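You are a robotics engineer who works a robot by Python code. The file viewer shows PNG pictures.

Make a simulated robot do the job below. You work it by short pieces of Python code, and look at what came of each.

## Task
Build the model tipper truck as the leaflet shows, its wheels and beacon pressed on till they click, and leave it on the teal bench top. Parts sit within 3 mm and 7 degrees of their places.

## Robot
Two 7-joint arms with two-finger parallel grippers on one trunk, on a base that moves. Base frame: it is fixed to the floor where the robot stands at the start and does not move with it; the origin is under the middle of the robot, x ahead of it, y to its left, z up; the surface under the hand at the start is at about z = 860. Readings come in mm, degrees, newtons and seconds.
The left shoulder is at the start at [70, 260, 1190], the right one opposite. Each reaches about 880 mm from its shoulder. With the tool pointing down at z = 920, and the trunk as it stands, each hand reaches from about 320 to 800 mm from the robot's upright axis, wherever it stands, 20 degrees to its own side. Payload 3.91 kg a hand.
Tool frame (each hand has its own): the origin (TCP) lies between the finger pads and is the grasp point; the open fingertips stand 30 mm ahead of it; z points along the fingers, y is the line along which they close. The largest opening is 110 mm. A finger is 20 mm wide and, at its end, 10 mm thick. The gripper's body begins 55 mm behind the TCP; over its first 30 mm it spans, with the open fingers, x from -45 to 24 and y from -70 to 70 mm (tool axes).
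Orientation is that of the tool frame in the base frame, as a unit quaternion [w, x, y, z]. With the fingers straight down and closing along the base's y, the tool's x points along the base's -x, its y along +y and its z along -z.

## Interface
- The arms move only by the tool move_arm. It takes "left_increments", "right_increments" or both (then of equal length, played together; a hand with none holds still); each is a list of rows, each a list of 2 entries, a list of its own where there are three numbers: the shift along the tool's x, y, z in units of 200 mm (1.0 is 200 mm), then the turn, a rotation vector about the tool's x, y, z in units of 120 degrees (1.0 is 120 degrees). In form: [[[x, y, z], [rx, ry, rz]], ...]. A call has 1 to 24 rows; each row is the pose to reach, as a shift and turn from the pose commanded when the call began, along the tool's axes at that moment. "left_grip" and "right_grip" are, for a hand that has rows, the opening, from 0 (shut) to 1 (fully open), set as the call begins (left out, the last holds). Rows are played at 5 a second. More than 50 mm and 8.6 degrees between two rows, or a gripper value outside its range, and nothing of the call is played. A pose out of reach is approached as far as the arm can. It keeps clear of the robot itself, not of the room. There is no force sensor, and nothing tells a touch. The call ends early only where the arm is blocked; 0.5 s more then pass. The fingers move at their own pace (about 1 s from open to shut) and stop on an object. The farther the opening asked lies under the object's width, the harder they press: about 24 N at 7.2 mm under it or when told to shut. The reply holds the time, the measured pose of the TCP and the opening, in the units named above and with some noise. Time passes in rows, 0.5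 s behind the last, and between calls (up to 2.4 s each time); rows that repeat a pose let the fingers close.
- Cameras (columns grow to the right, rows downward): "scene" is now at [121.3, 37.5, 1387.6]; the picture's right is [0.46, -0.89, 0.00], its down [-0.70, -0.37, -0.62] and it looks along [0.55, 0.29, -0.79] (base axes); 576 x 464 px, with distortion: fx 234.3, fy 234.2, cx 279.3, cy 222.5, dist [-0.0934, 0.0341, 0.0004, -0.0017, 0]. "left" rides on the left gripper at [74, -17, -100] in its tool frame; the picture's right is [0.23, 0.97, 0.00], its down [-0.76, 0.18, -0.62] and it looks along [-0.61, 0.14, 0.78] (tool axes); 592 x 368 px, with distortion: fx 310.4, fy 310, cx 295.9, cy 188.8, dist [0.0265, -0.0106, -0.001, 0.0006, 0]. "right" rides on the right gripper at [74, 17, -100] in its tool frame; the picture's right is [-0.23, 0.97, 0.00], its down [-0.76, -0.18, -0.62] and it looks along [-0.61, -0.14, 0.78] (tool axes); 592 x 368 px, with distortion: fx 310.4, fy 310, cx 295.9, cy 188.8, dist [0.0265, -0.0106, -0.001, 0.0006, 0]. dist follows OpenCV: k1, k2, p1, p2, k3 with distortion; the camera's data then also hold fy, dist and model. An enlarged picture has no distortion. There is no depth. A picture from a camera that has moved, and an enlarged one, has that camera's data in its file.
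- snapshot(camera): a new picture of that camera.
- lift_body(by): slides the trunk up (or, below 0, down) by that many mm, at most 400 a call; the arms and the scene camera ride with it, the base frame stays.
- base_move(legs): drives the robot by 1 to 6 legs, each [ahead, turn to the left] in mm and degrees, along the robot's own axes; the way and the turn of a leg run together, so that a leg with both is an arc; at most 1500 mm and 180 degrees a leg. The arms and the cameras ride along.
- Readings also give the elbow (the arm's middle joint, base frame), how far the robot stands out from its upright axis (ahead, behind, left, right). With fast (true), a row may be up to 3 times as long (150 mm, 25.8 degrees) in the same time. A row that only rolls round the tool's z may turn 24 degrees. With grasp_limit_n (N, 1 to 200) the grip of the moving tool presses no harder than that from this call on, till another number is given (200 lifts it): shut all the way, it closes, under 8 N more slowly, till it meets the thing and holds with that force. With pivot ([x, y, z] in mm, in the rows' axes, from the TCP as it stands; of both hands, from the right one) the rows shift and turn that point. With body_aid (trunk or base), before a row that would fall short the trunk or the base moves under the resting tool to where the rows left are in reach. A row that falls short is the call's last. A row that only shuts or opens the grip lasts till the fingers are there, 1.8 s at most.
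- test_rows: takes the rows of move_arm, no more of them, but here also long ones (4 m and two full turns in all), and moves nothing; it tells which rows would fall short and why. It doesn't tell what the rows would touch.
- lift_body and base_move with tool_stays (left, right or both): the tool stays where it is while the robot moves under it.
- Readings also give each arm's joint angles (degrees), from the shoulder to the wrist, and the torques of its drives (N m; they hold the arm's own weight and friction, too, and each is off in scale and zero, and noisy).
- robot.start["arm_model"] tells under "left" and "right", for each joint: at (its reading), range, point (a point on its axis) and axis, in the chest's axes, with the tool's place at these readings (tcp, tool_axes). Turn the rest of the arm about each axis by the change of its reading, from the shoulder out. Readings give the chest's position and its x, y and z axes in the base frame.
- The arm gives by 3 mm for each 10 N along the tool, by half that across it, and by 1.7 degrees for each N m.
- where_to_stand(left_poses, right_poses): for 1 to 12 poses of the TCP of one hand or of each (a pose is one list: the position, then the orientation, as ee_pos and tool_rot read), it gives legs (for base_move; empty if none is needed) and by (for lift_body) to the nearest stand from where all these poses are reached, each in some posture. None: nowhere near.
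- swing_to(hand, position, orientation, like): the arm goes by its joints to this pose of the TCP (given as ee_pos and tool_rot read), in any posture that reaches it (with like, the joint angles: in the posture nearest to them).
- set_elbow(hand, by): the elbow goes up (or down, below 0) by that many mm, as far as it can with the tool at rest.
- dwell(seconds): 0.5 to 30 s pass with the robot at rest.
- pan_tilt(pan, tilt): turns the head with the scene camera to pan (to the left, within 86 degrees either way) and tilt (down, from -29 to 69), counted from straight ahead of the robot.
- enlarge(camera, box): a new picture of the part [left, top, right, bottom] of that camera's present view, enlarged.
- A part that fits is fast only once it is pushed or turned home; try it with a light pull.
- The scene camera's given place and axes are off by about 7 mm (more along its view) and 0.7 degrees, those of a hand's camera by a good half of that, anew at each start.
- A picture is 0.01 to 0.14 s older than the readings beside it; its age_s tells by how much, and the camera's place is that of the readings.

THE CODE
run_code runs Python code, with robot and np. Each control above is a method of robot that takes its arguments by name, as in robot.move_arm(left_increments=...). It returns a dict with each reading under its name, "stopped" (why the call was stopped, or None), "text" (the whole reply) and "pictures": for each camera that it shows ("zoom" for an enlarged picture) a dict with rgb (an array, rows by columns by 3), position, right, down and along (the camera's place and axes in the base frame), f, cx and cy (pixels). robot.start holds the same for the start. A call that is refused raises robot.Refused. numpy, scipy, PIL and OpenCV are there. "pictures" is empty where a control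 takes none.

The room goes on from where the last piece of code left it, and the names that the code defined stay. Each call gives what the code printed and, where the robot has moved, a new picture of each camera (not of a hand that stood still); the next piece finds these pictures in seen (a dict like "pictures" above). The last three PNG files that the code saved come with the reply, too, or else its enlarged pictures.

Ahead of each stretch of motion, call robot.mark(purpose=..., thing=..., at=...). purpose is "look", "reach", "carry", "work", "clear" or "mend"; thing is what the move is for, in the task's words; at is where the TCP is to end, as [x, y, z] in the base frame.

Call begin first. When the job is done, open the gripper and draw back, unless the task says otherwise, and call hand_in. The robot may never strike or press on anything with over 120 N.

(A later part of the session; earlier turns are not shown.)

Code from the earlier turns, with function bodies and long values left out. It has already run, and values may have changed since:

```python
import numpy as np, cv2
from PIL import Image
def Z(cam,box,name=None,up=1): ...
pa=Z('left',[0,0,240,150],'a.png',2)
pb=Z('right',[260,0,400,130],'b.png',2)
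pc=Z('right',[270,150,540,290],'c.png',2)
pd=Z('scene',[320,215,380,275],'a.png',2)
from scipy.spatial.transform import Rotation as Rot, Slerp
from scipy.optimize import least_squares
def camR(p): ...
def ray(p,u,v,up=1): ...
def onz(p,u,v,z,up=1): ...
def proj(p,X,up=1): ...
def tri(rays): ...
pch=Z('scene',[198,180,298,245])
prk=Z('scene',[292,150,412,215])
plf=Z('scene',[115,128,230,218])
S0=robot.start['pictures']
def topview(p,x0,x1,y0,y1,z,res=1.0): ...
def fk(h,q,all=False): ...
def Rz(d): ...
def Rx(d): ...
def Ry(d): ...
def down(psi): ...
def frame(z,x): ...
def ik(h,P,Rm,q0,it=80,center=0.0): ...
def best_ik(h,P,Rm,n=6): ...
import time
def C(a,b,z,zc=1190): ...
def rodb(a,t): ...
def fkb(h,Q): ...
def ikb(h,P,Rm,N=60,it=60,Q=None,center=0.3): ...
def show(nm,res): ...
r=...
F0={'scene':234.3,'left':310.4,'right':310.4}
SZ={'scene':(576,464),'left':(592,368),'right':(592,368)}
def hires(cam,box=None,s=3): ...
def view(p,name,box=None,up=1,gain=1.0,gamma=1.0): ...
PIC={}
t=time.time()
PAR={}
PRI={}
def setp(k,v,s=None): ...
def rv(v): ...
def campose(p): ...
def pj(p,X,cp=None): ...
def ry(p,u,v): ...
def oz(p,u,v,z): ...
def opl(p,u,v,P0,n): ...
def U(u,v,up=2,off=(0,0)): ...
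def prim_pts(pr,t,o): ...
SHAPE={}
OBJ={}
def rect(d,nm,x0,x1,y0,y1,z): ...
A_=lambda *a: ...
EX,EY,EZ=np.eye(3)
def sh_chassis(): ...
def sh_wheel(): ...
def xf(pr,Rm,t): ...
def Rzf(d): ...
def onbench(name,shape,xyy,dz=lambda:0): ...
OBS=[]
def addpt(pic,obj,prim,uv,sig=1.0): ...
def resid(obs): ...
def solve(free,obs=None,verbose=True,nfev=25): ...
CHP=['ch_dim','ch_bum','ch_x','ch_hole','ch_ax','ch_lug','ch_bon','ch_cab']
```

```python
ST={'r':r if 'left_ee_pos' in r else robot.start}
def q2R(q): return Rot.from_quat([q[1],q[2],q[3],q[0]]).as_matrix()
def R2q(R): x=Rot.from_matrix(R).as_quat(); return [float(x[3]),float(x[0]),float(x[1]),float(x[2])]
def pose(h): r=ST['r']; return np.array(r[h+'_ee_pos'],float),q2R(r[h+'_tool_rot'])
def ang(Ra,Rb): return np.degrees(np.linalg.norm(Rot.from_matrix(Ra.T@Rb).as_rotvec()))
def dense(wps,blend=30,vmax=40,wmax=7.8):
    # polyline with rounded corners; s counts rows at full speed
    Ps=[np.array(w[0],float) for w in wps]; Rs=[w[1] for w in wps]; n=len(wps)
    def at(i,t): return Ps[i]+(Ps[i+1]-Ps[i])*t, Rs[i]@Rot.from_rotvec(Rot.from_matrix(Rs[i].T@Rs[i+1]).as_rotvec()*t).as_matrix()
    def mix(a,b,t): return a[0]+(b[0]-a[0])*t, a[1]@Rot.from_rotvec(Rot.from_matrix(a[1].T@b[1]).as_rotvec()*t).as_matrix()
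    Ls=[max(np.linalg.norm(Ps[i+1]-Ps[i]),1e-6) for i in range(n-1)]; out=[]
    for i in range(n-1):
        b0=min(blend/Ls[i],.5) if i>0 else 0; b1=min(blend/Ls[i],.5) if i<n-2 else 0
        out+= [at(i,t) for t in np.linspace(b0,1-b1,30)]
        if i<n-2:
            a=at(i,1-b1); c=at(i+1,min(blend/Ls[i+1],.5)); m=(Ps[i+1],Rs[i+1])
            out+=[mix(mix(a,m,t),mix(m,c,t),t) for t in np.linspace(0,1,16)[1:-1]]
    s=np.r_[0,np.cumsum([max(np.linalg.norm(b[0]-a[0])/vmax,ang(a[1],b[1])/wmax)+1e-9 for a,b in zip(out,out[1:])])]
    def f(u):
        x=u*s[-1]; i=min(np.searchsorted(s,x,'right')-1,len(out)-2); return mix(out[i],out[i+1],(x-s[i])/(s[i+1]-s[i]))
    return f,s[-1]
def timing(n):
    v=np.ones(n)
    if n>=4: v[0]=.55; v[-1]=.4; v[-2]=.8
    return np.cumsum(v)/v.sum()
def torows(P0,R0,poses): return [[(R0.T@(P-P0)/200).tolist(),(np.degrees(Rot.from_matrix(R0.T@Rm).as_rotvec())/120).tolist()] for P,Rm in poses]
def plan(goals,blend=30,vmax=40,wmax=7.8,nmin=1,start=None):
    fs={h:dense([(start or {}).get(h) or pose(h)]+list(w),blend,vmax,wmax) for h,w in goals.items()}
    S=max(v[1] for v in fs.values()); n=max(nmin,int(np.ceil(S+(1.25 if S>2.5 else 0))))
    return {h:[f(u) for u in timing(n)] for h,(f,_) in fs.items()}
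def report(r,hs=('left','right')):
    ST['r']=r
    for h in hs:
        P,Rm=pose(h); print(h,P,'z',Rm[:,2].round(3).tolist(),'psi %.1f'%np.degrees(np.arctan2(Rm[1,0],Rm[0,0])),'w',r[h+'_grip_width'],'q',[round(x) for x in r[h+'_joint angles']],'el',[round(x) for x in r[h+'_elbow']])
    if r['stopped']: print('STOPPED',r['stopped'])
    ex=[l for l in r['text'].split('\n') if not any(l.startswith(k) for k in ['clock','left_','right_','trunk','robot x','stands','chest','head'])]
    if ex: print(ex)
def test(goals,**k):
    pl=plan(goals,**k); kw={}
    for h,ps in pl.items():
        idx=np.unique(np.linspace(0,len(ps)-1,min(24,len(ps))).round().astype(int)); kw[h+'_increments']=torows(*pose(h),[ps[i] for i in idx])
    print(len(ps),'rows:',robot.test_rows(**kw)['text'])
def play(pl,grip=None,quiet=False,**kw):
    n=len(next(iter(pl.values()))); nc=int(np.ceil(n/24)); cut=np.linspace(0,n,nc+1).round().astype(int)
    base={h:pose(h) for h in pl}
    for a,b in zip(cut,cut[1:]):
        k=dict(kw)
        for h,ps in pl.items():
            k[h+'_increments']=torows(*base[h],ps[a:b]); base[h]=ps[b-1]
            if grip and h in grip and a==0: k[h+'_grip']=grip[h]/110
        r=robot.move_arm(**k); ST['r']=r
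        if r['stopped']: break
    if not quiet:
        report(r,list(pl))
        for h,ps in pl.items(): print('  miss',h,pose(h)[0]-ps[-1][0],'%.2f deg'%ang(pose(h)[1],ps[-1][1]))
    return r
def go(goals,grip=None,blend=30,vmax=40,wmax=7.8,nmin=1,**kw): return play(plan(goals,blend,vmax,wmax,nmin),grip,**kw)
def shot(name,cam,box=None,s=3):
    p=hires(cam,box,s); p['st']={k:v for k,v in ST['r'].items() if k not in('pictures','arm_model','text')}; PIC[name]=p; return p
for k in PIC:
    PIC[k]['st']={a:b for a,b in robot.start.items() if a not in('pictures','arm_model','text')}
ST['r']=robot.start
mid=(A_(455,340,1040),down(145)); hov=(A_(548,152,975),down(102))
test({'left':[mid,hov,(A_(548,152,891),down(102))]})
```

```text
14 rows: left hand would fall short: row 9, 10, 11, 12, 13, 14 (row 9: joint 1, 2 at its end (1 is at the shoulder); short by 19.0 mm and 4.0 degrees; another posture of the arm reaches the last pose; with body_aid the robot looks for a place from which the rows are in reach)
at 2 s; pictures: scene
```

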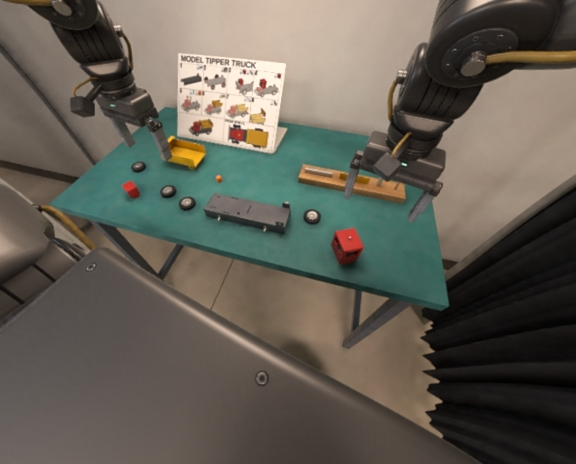

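```python
chest=A_(0,0,1190)
res=ikb('left',A_(460,330,1040)-chest,down(140)); show('mid',res)
show('hov',ikb('left',hov[0]-chest,hov[1]))
q1=[x for x in res if x[1][2]<-60][0][1]; q0=np.array(ST['r']['left_joint angles'])
for t in np.linspace(0,1,11):
    P,Rm,pts,ax=fk('left',q0+(q1-q0)*t,True); print(round(t,1),(P+chest).round(0),Rm[:,2],'elbow',(pts[3]+chest).round(0))
# leaflet top corners
for u,v in [(178,54),(285,63)]:
    p=S0['scene']; o,d=ray(p,u,v); n=A_(.979,.205,0); print(o+d*(850-o@n)/(d@n), o+d*(890-o@n)/(d@n))
```

```text
mid m8 q[126, 46, -120, 118, -76, 20, 119] e[307, 512, 156] | m6 q[-43, 141, 40, 119, -59, 23, 121] e[295, 483, 209] | m0 q[131, -23, 127, 119, 56, 23, 139] e[354, 136, 219]
hov m16 q[111, 17, -116, 95, -68, 18, 89] e[420, 343, 120]
0.0 [ 377.  508. 1112.] [ 0.  0. -1.] elbow [ 137.  557. 1417.]
0.1 [ 346.  538. 1089.] [ 0.06 -0.11 -0.99] elbow [  87.  591. 1376.]
0.2 [ 330.  541. 1052.] [ 0.1  -0.24 -0.97] elbow [  59.  616. 1322.]
0.3 [ 332.  520. 1013.] [ 0.12 -0.36 -0.92] elbow [  56.  632. 1265.]
0.4 [347. 482. 981.] [ 0.1  -0.47 -0.88] elbow [  78.  639. 1215.]
0.5 [370. 433. 964.] [ 0.06 -0.54 -0.84] elbow [ 119.  636. 1181.]
0.6 [393. 385. 959.] [-0.01 -0.55 -0.84] elbow [ 171.  625. 1169.]
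0.7 [413. 345. 966.] [-0.06 -0.5  -0.86] elbow [ 225.  606. 1183.]
0.8 [430. 320. 981.] [-0.09 -0.39 -0.92] elbow [ 271.  581. 1220.]
0.9 [ 446.  316. 1004.] [-0.07 -0.21 -0.97] elbow [ 300.  549. 1276.]
1.0 [ 461.  332. 1039.] [ 0. -0. -1.] elbow [ 307.  514. 1344.]
[ 720.32  706.35 1166.9 ] [ 753.44  743.33 1154.7 ]
[ 790.9  369.3 1165.5] [ 827.92  387.64 1153.22]
at 2 s; pictures: none, as the robot has not moved
```

```python
res=ikb('left',A_(470,340,1075)-chest,down(140)); show('mid',res)
q1=[x for x in res if x[1][2]<-60][0][1]
robot.mark(purpose='reach',thing='wheel',at=[548,152,891])
r=robot.swing_to(hand='left',position=[470,340,1075],orientation=R2q(down(140)),like=q1.tolist())
report(r)
p=shot('l1','left',[0,0,592,290],3); view(p,'a.png',up=0.7)
print(p['position'])
```

```text
mid m7 q[132, 45, -123, 114, -77, 25, 114] e[296, 507, 179] | m6 q[-39, 141, 39, 115, -62, 28, 116] e[281, 480, 225] | m2 q[134, -21, 126, 116, 57, 29, 140] e[343, 145, 237]
left [ 470.1  339.3 1075.1] z [0.003, 0.003, -1.0] psi 140.2 w 110.0 q [135, 43, -128, 115, -72, 26, 115] el [290, 501, 1385]
right [ 456.7    5.4 1100.7] z [0.002, 0.0, -1.0] psi 180.0 w 109.9 q [122, 0, -100, 97, -76, 31, -172] el [393, -229, 1388]
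a.png (1225, 604)
[ 404.2  374.9 1177.2]
at 7 s; pictures: scene, left, a.png
```

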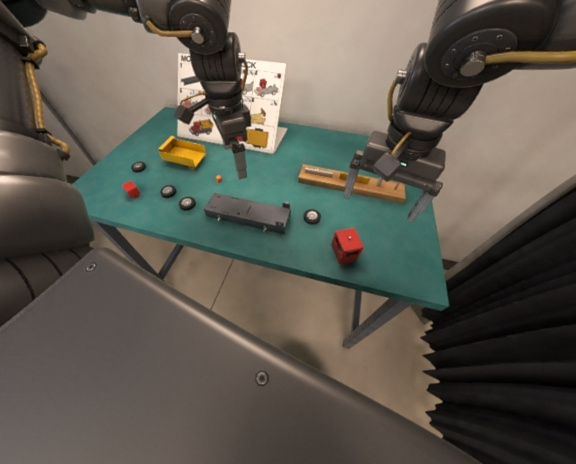

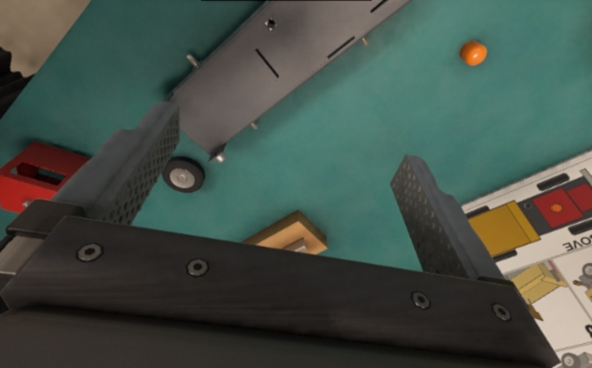

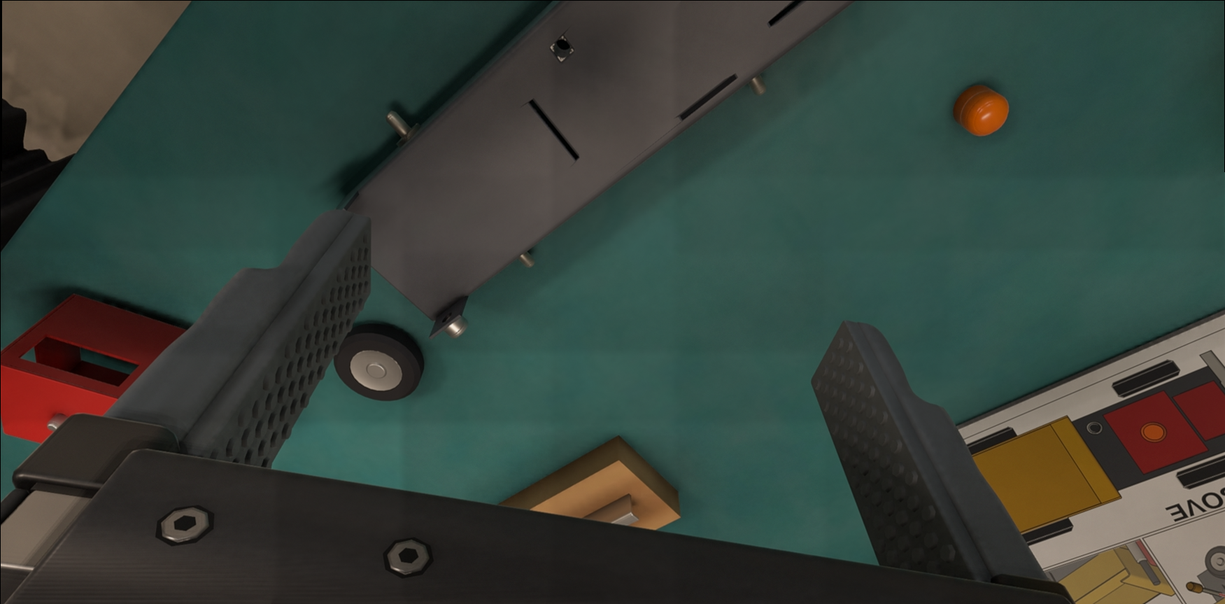

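```python
pS=shot('s1','scene',[150,125,215,180],6)
test({'left':[hov,(A_(548,152,891),down(102))]})
r=go({'left':[(A_(535,190,1010),down(110)),hov]},grip={'left':72})
p=shot('l2','left',[100,0,500,290],3); view(p,'a.png',up=0.9)
def camrel(k):
    p=PIC[k]; h=p['cam']; s=p['st']; P=np.array(s[h+'_ee_pos']); Rm=q2R(s[h+'_tool_rot']); Pf,Rf=fk(h,s[h+'_joint angles'])
    Ca=np.array(s['chest axes']).T; Pf=Ca@Pf+s['chest position']; Rf=Ca@Rf
    print(k,'cam in ee',Rm.T@(p['position']-P),np.degrees(Rot.from_matrix(Rm.T@camR(p)).as_rotvec()),' cam in fk',Rf.T@(p['position']-Pf),np.degrees(Rot.from_matrix(Rf.T@camR(p)).as_rotvec()),'ee-fk',P-Pf)
for k in ['l0','l1','l2','r0']: camrel(k)
```

```text
9 rows: every row is in reach
left [546.9 150.6 975.4] z [-0.004, -0.002, -1.0] psi 101.8 w 71.8 q [116, 14, -126, 96, -58, 22, 92] el [417, 329, 1338]
["left joints allow a turn about the tool's z of: [270.0, -80.0]"]
  miss left [-1.1 -1.4  0.4] 0.35 deg
a.png (1069, 777)
l0 cam in ee [  75.17  -14.95 -101.15] [-32.51 -25.92  73.61]  cam in fk [  72.62  -15.32 -101.11] [-32.3  -25.81  73.8 ] ee-fk [ 2.2  -0.65 -0.34]
l1 cam in ee [  73.37  -14.34 -102.2 ] [-32.45 -25.78  73.85]  cam in fk [  72.03  -14.17 -101.93] [-32.56 -25.74  73.89] ee-fk [ 1.3  -0.64 -0.21]
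l2 cam in ee [  74.84  -14.97 -102.31] [-32.6  -25.66  73.8 ]  cam in fk [  73.55  -15.72 -100.74] [-32.54 -25.86  73.82] ee-fk [-0.79 -1.69 -1.47]
r0 cam in ee [  70.6    16.3  -101.84] [-27.39 -34.4   98.7 ]  cam in fk [  69.82   16.18 -101.32] [-27.37 -34.5   98.66] ee-fk [ 0.85 -0.26 -0.44]
at 9 s; pictures: scene, left, a.png
```

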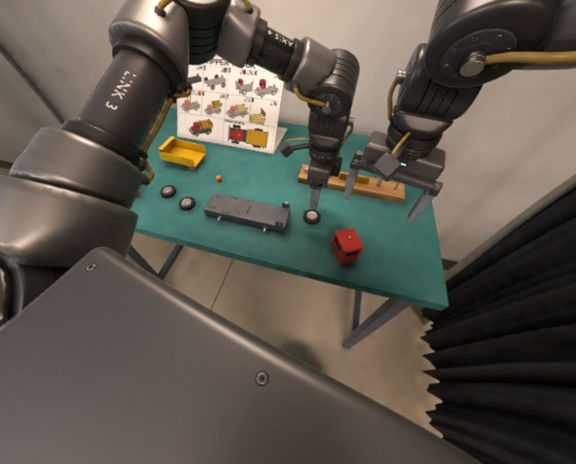

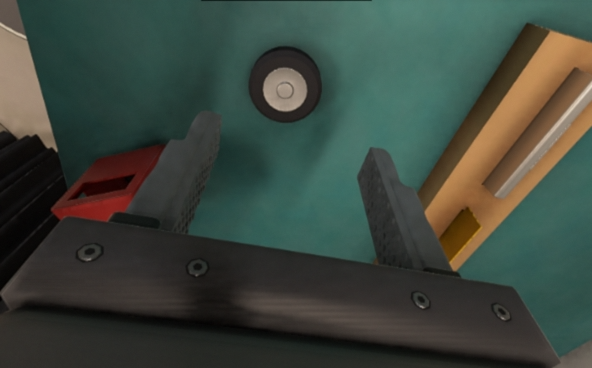

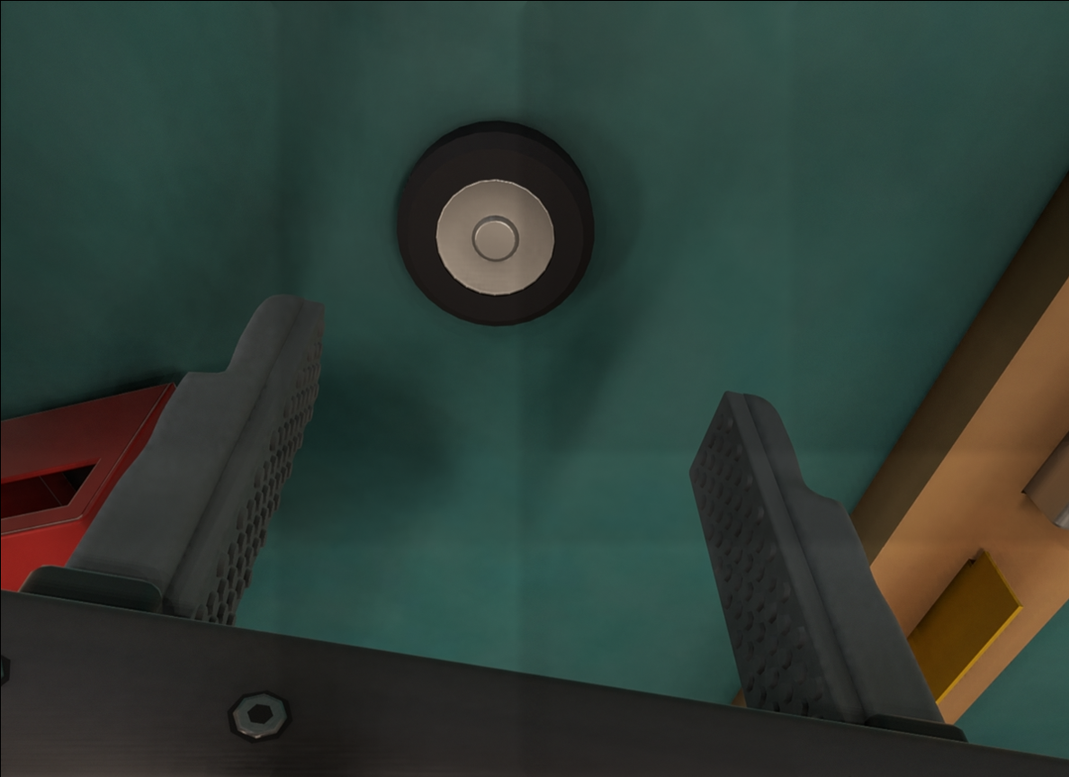

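```python
from scipy.ndimage import map_coordinates, gaussian_filter1d
NOM={'left':(A_(74.3,-14.8,-101.8),rv([-32.52,-25.79,73.75])),'right':(A_(70.6,16.3,-101.8),rv([-27.39,-34.4,98.7]))}
def hand_of(p,h):
    # best reading of hand h's tool pose at the time of picture p, with that state's correction
    if p['cam']==h:
        o,R=campose(p); m=PAR['m_'+h]; Rm=NOM[h][1]@rv(PAR['c_'+h][3:])@rv(m[3:]); t=NOM[h][0]+NOM[h][1]@(PAR['c_'+h][:3]+m[:3])
        Rt=R@Rm.T; return Rt,o-Rt@t
    if p.get('with_'+h): return hand_of(PIC[p['with_'+h]],h)
    s=p['st']; Rt=q2R(s[h+'_tool_rot']); P=np.array(s[h+'_ee_pos'],float); k=p.get('adj_'+h)
    if k in PAR: P=P+PAR[k][:3]; Rt=rv(PAR[k][3:])@Rt
    return Rt,P
for h in NOM: setp('m_'+h,[0]*6,[.7,.7,.7,.1,.1,.1])
def loose(k,st=.7,sr=.1):
    PIC[k]['adj']='adj_'+k; setp('adj_'+k,[0]*6,[st]*3+[sr]*3); return 'adj_'+k
def sh_pad():
    hx,zt,tap,dw=PAR['pad']; d={}
    d['tip']=('s',A_(-hx+2,dw,zt),A_(hx-2,dw,zt)); d['f']=('s',A_(hx,dw,zt-3),A_(hx+tap,dw,-35)); d['b']=('s',A_(-hx,dw,zt-3),A_(-hx-tap,dw,-20))
    return d
setp('pad',[10,30,0,0],[1,.5,1,.3]); SHAPE['pad']=sh_pad
def sh_body():
    x,y1,z1,y2,z2=PAR['body']; return {'s1+':('p',A_(x,y1,z1)),'s1-':('p',A_(x,-y1,z1)),'s2+':('p',A_(x,y2,z2)),'s2-':('p',A_(x,-y2,z2))}
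setp('body',[24,25,-63,50,-63],[1,9,9,9,9]); SHAPE['body']=sh_body
def padpose(h,s):
    def f(p):
        Rt,P=hand_of(p,h); return Rt@np.diag([1.,s,1]),P+Rt[:,1]*s*p['st'][h+'_grip_width']/2
    return f
for h in NOM:
    OBJ[h+'+']=('pad',padpose(h,1)); OBJ[h+'-']=('pad',padpose(h,-1)); OBJ[h+'B']=('body',lambda p,h=h:hand_of(p,h))
import fnmatch
def prims(obj,pats,p):
    s,pf=OBJ[obj]; sh=SHAPE[s](); Rt=pf(p); out={}
    for pat in pats.split():
        rng_=(0,1)
        if ':' in pat: pat,a,b=pat.split(':'); rng_=(float(a),float(b))
        for k in fnmatch.filter(sh,pat): out[(k,rng_)]=xf(sh[k],*Rt)
    return out
def overlay(pic,items,name='a.png',box=None,up=None,gain=1.,gamma=.7,pad=40,edges=False,maxw=1100,maxh=800):
    p=PIC[pic]; cp=campose(p); L=[]
    for obj,pats in items.items():
        for (k,(a,b)),pr in prims(obj,pats,p).items(): L.append((pr[0],pj(p,prim_pts(pr,np.linspace(a,b,49 if pr[0]=='c' else 2),cp[0]),cp)))
    H,W=p['rgb'].shape[:2]
    if box is None:
        al=np.vstack([l[1] for l in L]); box=[max(0,int(al[:,0].min()-pad)),max(0,int(al[:,1].min()-pad)),min(W,int(al[:,0].max()+pad)),min(H,int(al[:,1].max()+pad))]
    if up is None: up=min(maxw/(box[2]-box[0]),maxh/(box[3]-box[1]),5)
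    im=p['rgb'][box[1]:box[3],box[0]:box[2]]; im=(255*(im/255.*gain).clip(0,1)**gamma).astype(np.uint8)
    im=cv2.resize(im,None,fx=up,fy=up,interpolation=cv2.INTER_CUBIC)
    T=lambda uv:np.round(((uv-box[:2]+.5)*up-.5)*16).clip(-1e6,1e6).astype(np.int32)
    for k,uv in L:
        if k=='p': cv2.circle(im,tuple(int(x) for x in T(uv)[0]),40,(255,255,0),1,cv2.LINE_AA,4)
        else: cv2.polylines(im,[T(uv)],False,(0,255,255),1,cv2.LINE_AA,4)
    if edges:
        for o in OBS:
            if o['pic']==pic and o['obj'] in items:
                for x in T(o['uv']): cv2.circle(im,(int(x[0]),int(x[1])),20,(255,0,255),-1,cv2.LINE_AA,4)
    Image.fromarray(im).save(name); p['_v']=(box,up); print(name,pic,'box',box,'up %.3f'%up)
def V(pic,u,v):
    box,up=PIC[pic]['_v']; return ((u+.5)/up-.5+box[0],(v+.5)/up-.5+box[1])
def edges(pic,obj,pats,w=4,step=6,thr=1.2,sig=1.0,maxn=24):
    global OBS
    p=PIC[pic]; cp=campose(p)
    if '_g' not in p: p['_g']=cv2.GaussianBlur((255*(p['rgb']/255.)**.7).astype(np.float32),(0,0),.7)
    g=p['_g']; H,W=g.shape[:2]; pr_=prims(obj,pats,p); names={k for k,_ in pr_}
    OBS[:]=[o for o in OBS if not(o['pic']==pic and o['obj']==obj and o['n'] is not None and o['prim'] in names)]; tot=0
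    for (k,(a,b)),pr in pr_.items():
        if pr[0]=='p': continue
        f=lambda t:pj(p,prim_pts(pr,t,cp[0]),cp)
        Lp=np.linalg.norm(np.diff(f(np.linspace(a,b,20)),axis=0),axis=1).sum(); n=int(np.clip(Lp/step,1,maxn))
        t=a+(b-a)*(np.arange(n)+.5)/n; uv=f(t); tg=f(t+1e-3)-uv; tg/=np.linalg.norm(tg,axis=1,keepdims=True)+1e-12; nn=np.stack([-tg[:,1],tg[:,0]],1)
        s=np.arange(-w-1,w+1.01,.25); al=np.linspace(-1,1,5)*min(2.5,Lp/n/2.5)
        X=uv[:,None,None]+s[None,:,None,None]*nn[:,None,None]+al[None,None,:,None]*tg[:,None,None]
        prof=np.stack([map_coordinates(g[...,c],[X[...,1],X[...,0]],order=1).mean(2) for c in range(3)],-1)
        G=np.linalg.norm(gaussian_filter1d(prof,2,axis=1,order=1),axis=2)*4
        ok=[];e=[]
        for i in range(n):
            if not(3+w<uv[i,0]<W-4-w and 3+w<uv[i,1]<H-4-w) or prof[i].sum(1).min()<3: continue
            gi=G[i]; c=[j for j in range(4,len(s)-4) if gi[j]>=gi[j-1] and gi[j]>gi[j+1] and gi[j]>thr]
            if not c: continue
            j=max(c,key=lambda j:gi[j]*np.exp(-.5*(s[j]/w)**2)); dd=.5*(gi[j-1]-gi[j+1])/(gi[j-1]-2*gi[j]+gi[j+1])
            ok.append(i); e.append(uv[i]+(s[j]+dd*.25)*nn[i])
        if ok: OBS.append(dict(pic=pic,obj=obj,prim=k,uv=np.array(e),t=t[ok],n=nn[ok],sig=sig)); tot+=len(ok)
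    return tot
overlay('l2',{'left+':'*','left-':'*','w4':'hub cap top'},'a.png',gamma=.6)
overlay('l0',{'left+':'*','left-':'*'},'b.png',gamma=.6)
overlay('l1',{'ch0':'bon?_? cab?_? xs_? hole_? ax?? lugc* rear topR','w4':'hub'},'c.png',gamma=.6)
```

```text
a.png l2 box [196, 80, 978, 751] up 1.192
b.png l0 box [378, 319, 1899, 1018] up 0.723
c.png l1 box [441, 0, 1289, 589] up 1.297
at 9 s; pictures: a.png, b.png, c.png
```

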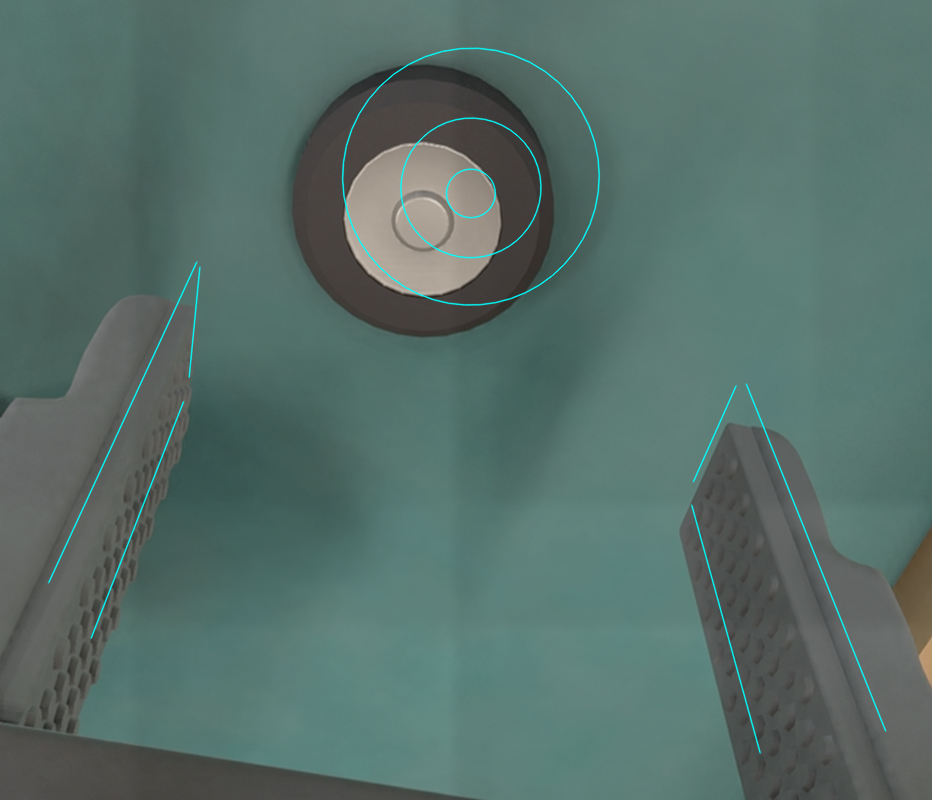

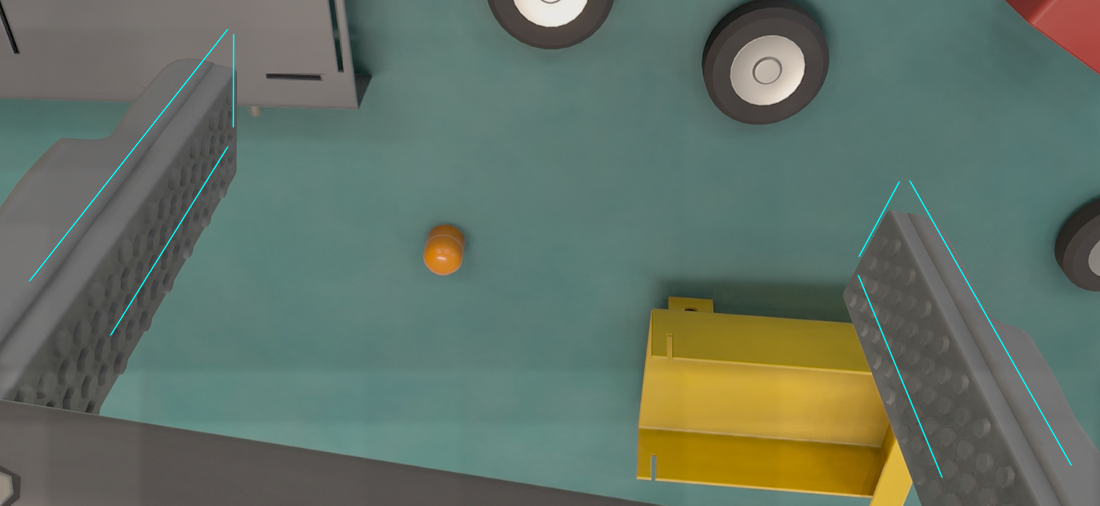

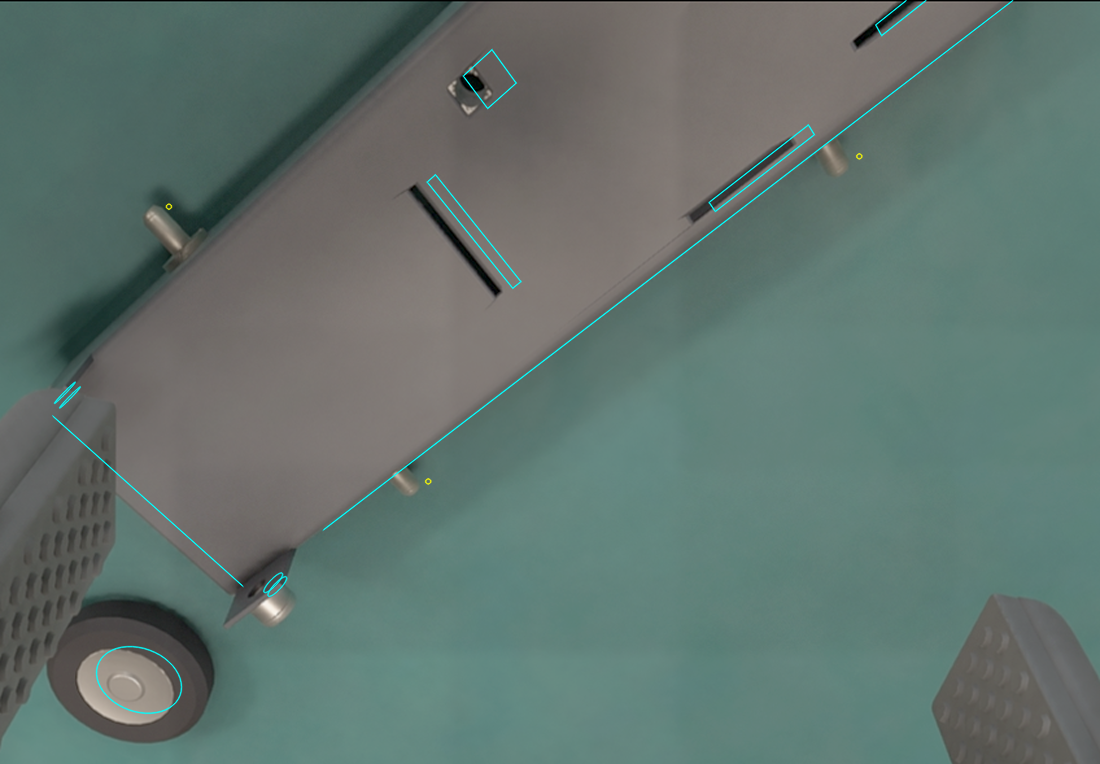

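```python
def sh_pad():
    hx,zt,tap,dw=PAR['pad']; d={}
    d['tip']=('s',A_(-hx+2,dw,zt),A_(hx-2,dw,zt)); d['f']=('s',A_(hx,dw,zt-3),A_(hx+tap,dw,-35)); d['b']=('s',A_(-hx,dw,zt-3),A_(-hx-tap,dw,-20))
    d['cf']=('p',A_(hx,dw,zt)); d['cb']=('p',A_(-hx,dw,zt))
    return d
SHAPE['pad']=sh_pad
for pic,obj,k,uv in [('l2','left+','cf',(728,422)),('l2','left+','cb',(679,531)),('l2','left-','cf',(194,308)),('l2','w4','c',(423,222)),
   ('l0','left+','cf',(890,211)),('l0','left+','cb',(842,296)),('l0','left-','cf',(238,69)),('l0','left-','cb',(237,177)),
   ('l1','w4','c',(126,686)),('l1','ch0','xs',(456,239)),('l1','ch0','hole',(471,88)),('l1','ch0','cabR',(742,179)),('l1','ch0','axBL',(152,212)),('l1','ch0','axFR',(839,170)),('l1','ch0','axBR',(410,490)),('l1','ch0','lugiR',(255,590))]:
    addpt(pic,obj,k,V(pic,*uv),2)
for k,uv in [('s2-',(176,500)),('s1-',(388,531))]: addpt('l0','leftB',k,U(*uv,up=.5),2)
for k,uv in [('s2+',(920,546)),('s1+',(705,576))]: addpt('r0','rightB',k,U(*uv,up=.5),2)
for obj,k,uv in [('right+','cf',(713,231)),('right+','cb',(713,301)),('right-','cf',(261,326)),('right-','cb',(291,383))]: addpt('r0',obj,k,U(*uv,up=.5),3)
PIC['pa']['adj']=loose('l0'); loose('l1'); loose('l2'); PIC['pb']['adj']=PIC['pc']['adj']=loose('r0')
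ADJ=lambda:[k for k in PAR if k.startswith('adj_')]
solve(['c_scene','c_left','c_right','zb','ch0','w1','w2','w3','w4','wh','pts','pad','body']+CHP+ADJ())
overlay('l2',{'left+':'*','left-':'*','w4':'hub cap top'},'a.png',gamma=.6)
overlay('pch',{'ch0':'bon?_? cab?_? xs_? bum_? hole_? ax?L* at?L wa?L lug?oL lug?iR rear front topR botL v?L'},'b.png',gamma=.6)
```

```text
c_scene [-2.91  1.33 -4.28 -0.34  0.29  0.26] +- [2.21 2.71 1.53 0.23 0.18 0.12]
c_left [-1.8  -3.13 -3.46 -0.07  0.06 -0.28] +- [0.42 0.53 0.81 0.17 0.14 0.09]
c_right [-4.76 -9.45 -4.98  0.37  0.14  0.33] +- [0.46 0.57 0.82 0.19 0.16 0.13]
zb [857.33] +- [1.55]
ch0 [463.87 319.76 101.55] +- [0.73 0.55 0.13]
w1 [415.15 508.32] +- [0.94 0.93]
w2 [426.88 600.  ] +- [1.08 1.25]
w3 [470.4 790.2] +- [1.49 2.2 ]
w4 [540.55 149.54] +- [0.83 0.71]
wh [24.   14.   13.   14.5   4.5  15.86  2.  ] +- [3.   3.   3.   3.   2.   0.84 2.  ]
pts [467.91  30.56 935.77 474.2   68.03 927.83 506.27  28.97 927.13 459.94  -7.22 929.31 429.15  31.52 928.1  428.99  30.75 866.37] +- [1.67 0.89 3.34 1.58 0.91 3.1  2.47 0.92 4.04 1.66 1.02 3.44 1.15 0.88 2.89 1.27 0.95 3.15]
pad [ 9.68 29.96  0.    0.14] +- [0.11 0.48 1.   0.24]
body [ 24.08  24.94 -63.89  44.86 -63.81] +- [0.98 0.35 0.91 0.64 0.91]
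ch_dim [239.31  68.3   32.02] +- [0.7  0.43 0.59]
ch_bum [115.14  36.  ] +- [0.47 5.  ]
ch_x [-6.25 30.  ] +- [0.36 9.  ]
ch_hole [16.95 22.09  8.  ] +- [0.35 0.3  9.  ]
ch_ax [ 72.01 -65.68 -19.99  46.99   2.5   37.     7.  ] +- [0.39 0.41 0.48 0.27 1.   2.   2.  ]
ch_lug [-106.05   10.38    3.5    22.     20.     34.82] +- [0.39 0.45 2.   4.   4.   0.31]
ch_bon [96.94 20.   21.03] +- [0.38 9.   0.26]
ch_cab [52.94 26.   28.97] +- [0.34 9.   0.28]
adj_l0 [ 0.04  0.28 -0.02 -0.04 -0.01  0.02] +- [0.63 0.6  0.62 0.09 0.09 0.09]
adj_l1 [-0.61 -0.15  0.03  0.02 -0.04 -0.08] +- [0.57 0.56 0.61 0.09 0.09 0.09]
adj_l2 [ 0.26  0.05  0.03 -0.    0.02  0.01] +- [0.62 0.58 0.69 0.09 0.1  0.1 ]
adj_r0 [ 0.32 -0.09 -0.    0.01  0.02  0.02] +- [0.65 0.62 0.65 0.09 0.09 0.1 ]
med px {'pch': 0.35, 'pa': 0.36, 'plf': 0.21, 'l0': 0.4, 'prk': 0.11, 'r0': 0.42, 'pd': 0.31, 'pb': 0.07, 'l2': 0.99, 'l1': 1.13}
a.png l2 box [201, 108, 954, 786] up 1.180
b.png pch box [0, 77, 573, 394] up 1.920
at 9 s; pictures: a.png, b.png
```

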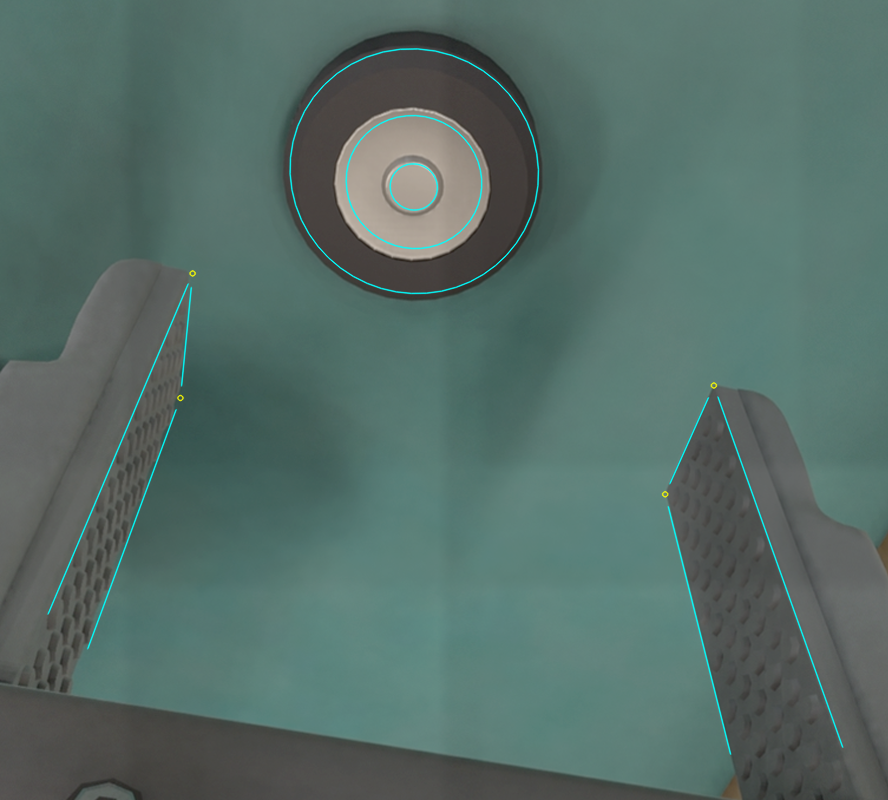

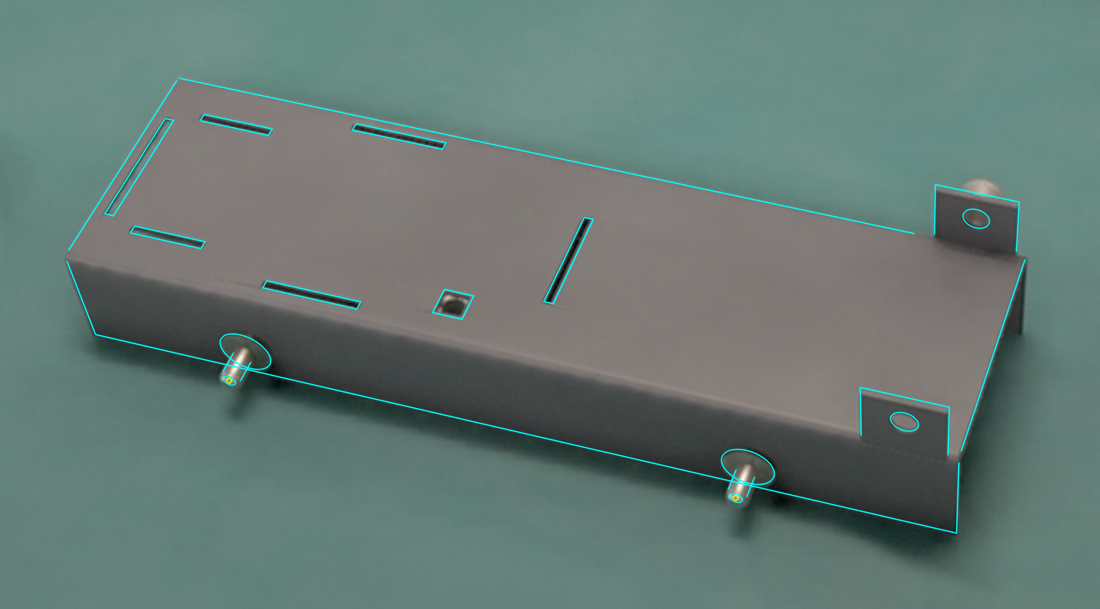

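```python
for h in ['left','right']: PRI['c_'+h]=(np.zeros(6),A_(5,5,5,.5,.5,.5))
PAR['wh'][:]=[25,14,14.7,14.5,5.5,16,2]
SL='bon?_? cab?_? xs_? bum_? hole_?'
def E0(w):
    edges('s0','ch0',SL+' ax?L[+-] lug[ctfb]oL lug[ctfb]iR front topR botL vFL',w)
    edges('l0','ch0','bon?_? cabL_? xs_? bum_? hole_? ax?L[+-] front topR:0:0.45 lugciR vFR',w)
    edges('l1','ch0','bonR_? cabR_? xs_? hole_? axBL[+-] topR rear:0:0.6',w)
    edges('r0','ch0','rear lug[ctf]iR topR',w)
    for pic,ws in [('s0','w1 w2 w3 w4'),('l0','w1 w2 w3'),('l1','w4'),('l2','w4'),('r0','w4')]:
        for wn in ws.split():
            wheel_edges(pic,wn,w)
    for pic,h in [('l0','left'),('l2','left'),('r0','right')]:
        for s in '+-': edges(pic,h+s,'tip',w)
def wheel_edges(pic,wn,w,hub=True):
    # silhouette: far part of the upper tread rim, near part of the lower one
    p=PIC[pic]; o=campose(p)[0]; Rt,t=OBJ[wn][1](p); v=Rt.T@(o-t); a=np.arctan2(v[1],v[0])/2/np.pi
    if v[2]<0: a+=.5
    return edges(pic,wn,('hub ' if hub else '')+f'top:{a+.28}:{a+.72} bot:{a-.2}:{a+.2}',w)
ALL=['c_scene','c_left','c_right','zb','ch0','w1','w2','w3','w4','wh','pts','pad','body','ch_sw']+CHP
t=time.time()
for w in (3,2.5):
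    E0(w); solve(ALL+ADJ(),verbose=w<3,nfev=8)
print(time.time()-t)
overlay('l2',{'w4':'hub top bot'},'a.png',gamma=.5,maxh=500,edges=True)
overlay('l0',{'ch0':SL+' ax?L* front'},'b.png',gamma=.6,edges=False)
```

```text
c_scene [-3.58 -0.78 -5.58 -0.42  0.31  0.25] +- [1.03 1.23 1.03 0.1  0.08 0.07]
c_left [-1.8  -3.25 -5.4  -0.22  0.13 -0.29] +- [0.26 0.44 0.5  0.11 0.09 0.08]
c_right [-5.05 -9.72 -6.86  0.17  0.19  0.31] +- [0.3  0.5  0.5  0.15 0.1  0.11]
zb [859.35] +- [0.97]
ch0 [463.22 320.07 101.53] +- [0.52 0.42 0.09]
w1 [414.46 508.24] +- [0.61 0.6 ]
w2 [426.37 599.91] +- [0.72 0.77]
w3 [469.98 790.15] +- [1.   1.22]
w4 [540.44 149.93] +- [0.63 0.52]
wh [24.78 16.04 14.74 15.58  4.5  15.7   2.83] +- [0.07 0.53 0.04 0.27 2.   0.42 0.28]
pts [467.2   31.01 938.6  473.54  68.4  930.51 505.62  29.45 929.78 459.34  -6.67 932.1  428.62  32.01 930.91 428.84  31.15 868.47] +- [1.44 0.76 2.7  1.4  0.79 2.6  2.18 0.8  3.4  1.38 0.85 2.67 0.98 0.84 2.36 1.03 0.79 2.51]
pad [ 9.77 30.05  0.    0.7 ] +- [0.13 0.49 1.   0.11]
body [ 23.83  25.31 -64.44  45.76 -64.35] +- [0.91 0.24 0.82 0.53 0.82]
ch_sw [2.03] +- [0.04]
ch_dim [239.42  68.91  32.31] +- [0.48 0.2  0.25]
ch_bum [115.18  36.62] +- [0.23 0.38]
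ch_x [-6.09 30.51] +- [0.09 0.31]
ch_hole [17.09 22.08  6.93] +- [0.13 0.1  0.12]
ch_ax [ 71.84 -65.83 -20.9   46.88   3.03  37.     7.  ] +- [0.19 0.22 0.26 0.25 0.05 2.   2.  ]
ch_lug [-105.97   10.01    3.36   22.05   20.45   34.69] +- [0.23 0.17 0.08 0.19 0.19 0.12]
ch_bon [96.72 20.6  20.92] +- [0.23 0.24 0.06]
ch_cab [52.84 26.71 28.97] +- [0.17 0.26 0.07]
adj_l0 [ 0.09  0.2   0.17 -0.01 -0.05  0.06] +- [0.58 0.54 0.48 0.08 0.07 0.07]
adj_l1 [-0.72 -0.23 -0.38  0.03 -0.04 -0.12] +- [0.51 0.51 0.46 0.08 0.08 0.08]
adj_l2 [ 0.31  0.24  0.57 -0.    0.02  0.  ] +- [0.55 0.47 0.51 0.09 0.09 0.1 ]
adj_r0 [ 0.62 -0.03 -0.15 -0.02  0.06 -0.  ] +- [0.61 0.59 0.54 0.09 0.09 0.09]
med px {'pch': 0.42, 'pa': 0.31, 'plf': 0.34, 'l0': 0.17, 'prk': 0.09, 'r0': 0.13, 'pd': 0.28, 'pb': 0.12, 'l2': 0.27, 'l1': 0.35, 's0': 0.26}
28.449041843414307
a.png l2 box [400, 93, 699, 401] up 1.623
b.png l0 box [64, 77, 911, 505] up 1.299
at 9 s; pictures: a.png, b.png
```

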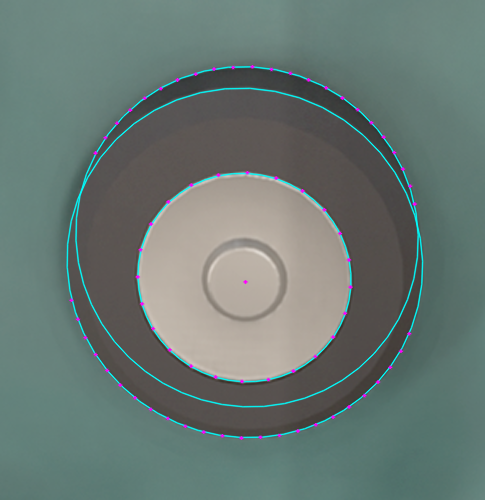

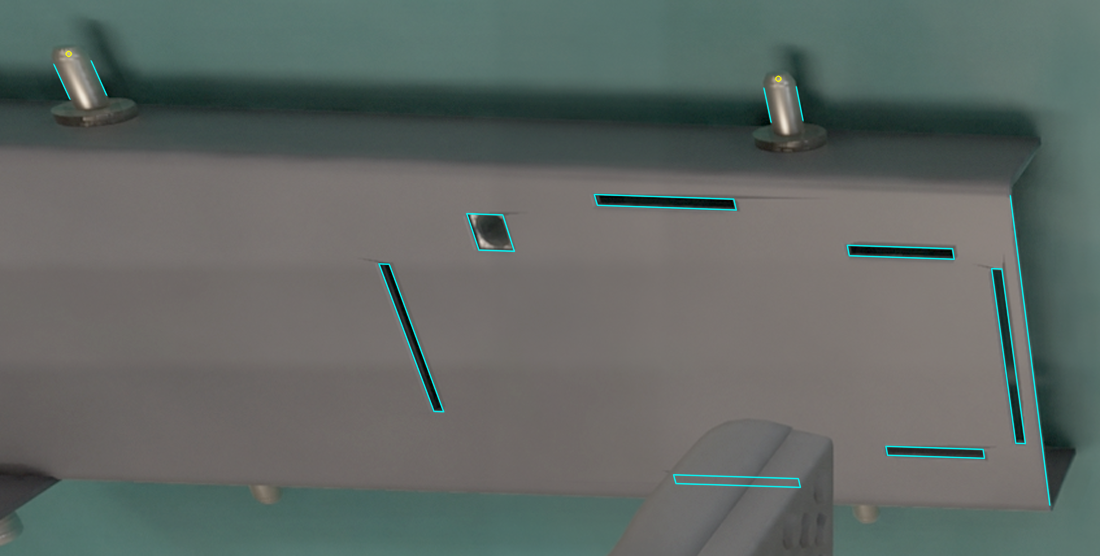

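```python
EST={}
_pose0=pose
def pose(h):
    e=EST.get(h)
    if e is not None and e[0]==(tuple(ST['r'][h+'_ee_pos']),): return e[1],e[2]
    return _pose0(h)
def trust(h,pic):
    Rt,P=hand_of(PIC[pic],h); print('trust',h,P-np.array(ST['r'][h+'_ee_pos']),'%.2f deg'%ang(Rt,_pose0(h)[1])); EST[h]=((tuple(ST['r'][h+'_ee_pos']),),P,Rt)
def grip(h,w,n=1,**kw):
    r=robot.move_arm(**{h+'_increments':[[[0,0,0],[0,0,0]]]*n,h+'_grip':w/110},**kw); report(r,[h]); return r
trust('left','l2')
tgt=A_(*PAR['w4'],PAR['zb'][0]+32.5)
go({'left':[(tgt+[0,0,45],down(102)),(tgt,down(102))]},vmax=25)
grip('left',0)
p=shot('l3','left',[170,70,420,260],3); 
print(p['position']); camrel('l3'); loose('l3')
overlay('l3',{'w4':'hub top bot','left+':'tip cf cb','left-':'tip cf cb'},'a.png',gamma=.6)
```

```text
trust left [0.51 0.29 0.18] 0.16 deg
left [539.6 149.3 904.2] z [0.031, 0.0, -1.0] psi 101.9 w 71.6 q [108, 15, -126, 97, -57, 11, 93] el [428, 332, 1283]
["left joints allow a turn about the tool's z of: [270.0, -90.0]"]
  miss left [-0.84 -0.63 12.35] 1.79 deg
left [536.9 148.  907. ] z [0.002, -0.001, -1.0] psi 101.9 w 0.0 q [108, 14, -126, 96, -57, 14, 93] el [434, 329, 1285]
["left joints allow a turn about the tool's z of: [270.0, -90.0]"]
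[ 505.2  216.7 1006. ]
l3 cam in ee [ 73.59 -16.78 -99.14] [-32.49 -25.65  73.68]  cam in fk [  74.26  -15.27 -100.6 ] [-32.46 -25.63  73.73] ee-fk [1.29 1.01 1.41]
a.png l3 box [217, 23, 593, 386] up 2.204
at 12 s; pictures: scene, right, left, a.png
```

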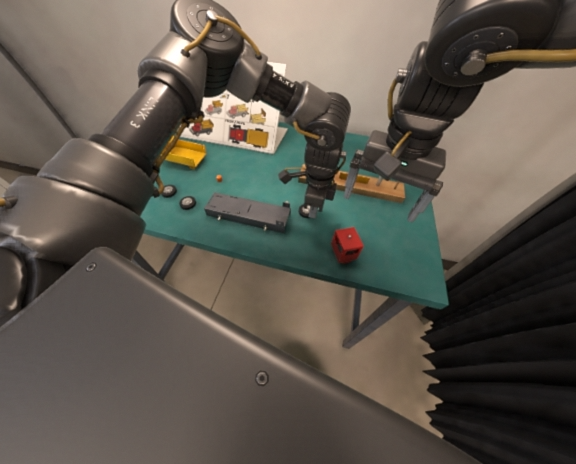

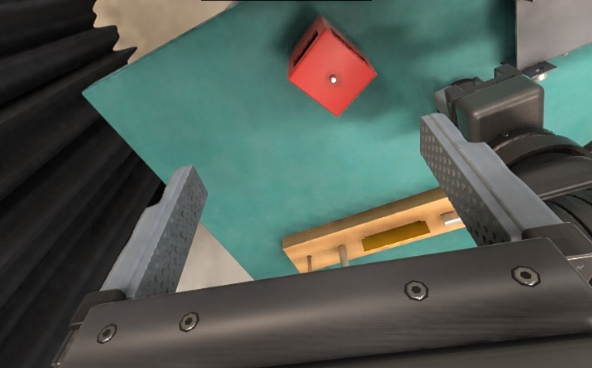

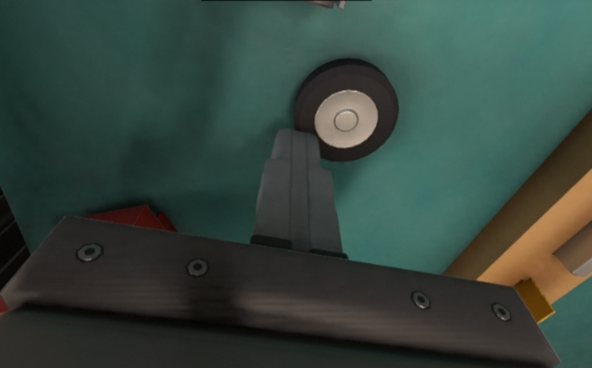

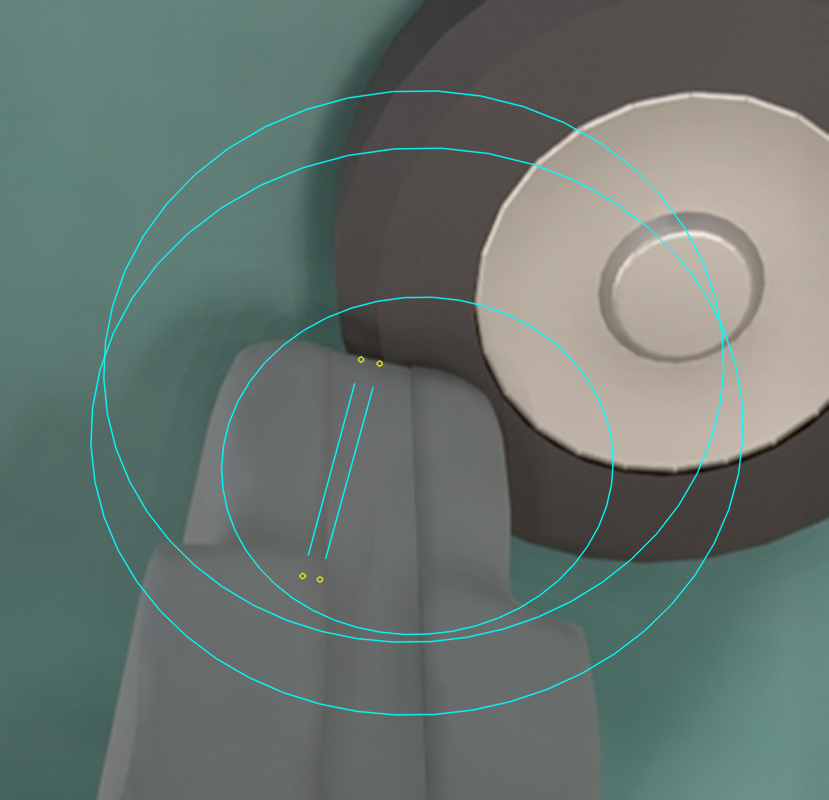

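```python
print(ST['r']['text'])
print(PIC['l2']['st'])
onbench('w4b','wheel',[558,160]); addpt('l3','w4b','c',V('l3',682,290),2); solve(['w4b'],[OBS[-1]])
p=shot('s3','scene',[270,150,366,227],6); p2=shot('s3b','scene',[290,70,420,200],4); p3=shot('r3','right',[400,40,592,200],3)
overlay('s3',{'w4b':'hub','w4':'hub','left+':'tip cf cb'},'a.png',box=[0,0,560,440],up=1.5); view(p2,'b.png',up=1.3,gamma=.7); view(p3,'c.png',up=1.3,gamma=.6)
```

```text
clock: 12.3
left_ee_pos: [536.9, 148.0, 907.0]
left_tool_rot: [0.001, 0.63, 0.776, 0.0]
left_grip_width: 0.0
left_joint angles: [107.5, 14.3, -125.6, 96.4, -57.2, 13.7, 92.6]
left_joint torques: [10.19, 2.05, -1.67, -2.88, -0.44, -1.71, -0.16]
left_elbow: [433.5, 328.9, 1284.8]
right_ee_pos: [452.8, 4.8, 1101.6]
right_tool_rot: [0.002, 0.001, 1.0, 0.0]
right_grip_width: 109.9
right_joint angles: [122.4, 0.1, -99.6, 96.6, -76.5, 31.1, -172.6]
right_joint torques: [18.48, 3.82, 10.54, -5.79, -0.23, 0.09, 0.12]
right_elbow: [393.3, -230.8, 1386.9]
left joints allow a turn about the tool's z of: [270.0, -90.0]
trunk travel left (down, up): [-700.0, 240.0]
robot x, y, heading: [0.5, 1.6, -0.3]
stands out: [596.0, 284.0, 402.0, 323.0]
chest position: [-4.2, -1.4, 1188.3]
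chest axes: [[1.0, 0.0, 0.0033], [0.0, 1.0, 0.0011], [-0.0033, -0.0011, 1.0]]
head pan, tilt: [27.6, 51.9]
{'stopped': None, 'clock': 9.3, 'left_ee_pos': [546.9, 150.6, 975.4], 'left_tool_rot': [-0.001, 0.631, 0.776, -0.002], 'left_grip_width': 71.8, 'left_joint angles': [116.3, 14.2, -126.3, 96.4, -58.2, 22.3, 92.1], 'left_joint torques': [21.65, 0.5, 6.28, -2.61, 0.03, -0.02, -0.09], 'left_elbow': [417.0, 329.3, 1338.4], 'right_ee_pos': [456.7, 4.8, 1100.8], 'right_tool_rot': [0.001, 0.0, 1.0, 0.0], 'right_grip_width': 109.9, 'right_joint angles': [122.3, 0.1, -99.6, 96.7, -76.4, 30.9, -172.5], 'right_joint torques': [18.29, 3.86, 10.87, -5.04, -0.04, -0.05, 0.13], 'right_elbow': [392.6, -229.0, 1388.3], "left joints allow a turn about the tool's z of": [270.0, -80.0], 'trunk travel left (down, up)': [-700.0, 240.0], 'robot x, y, heading': [0.7, 1.6, -0.3], 'stands out': [608.0, 284.0, 403.0, 323.0], 'chest position': [-0.2, 0.2, 1191.3], 'chest axes': [[1.0, 0.0, -0.0001], [0.0, 1.0, 0.0003], [0.0001, -0.0003, 1.0]], 'head pan, tilt': [27.6, 51.9]}
w4b [550.55 171.68] +- [0.33 0.32]
med px {'l3': 0.0}
a.png s3 box [0, 0, 560, 440] up 1.500
b.png (817, 726)
c.png (755, 618)
at 12 s; pictures: a.png, b.png, c.png
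```

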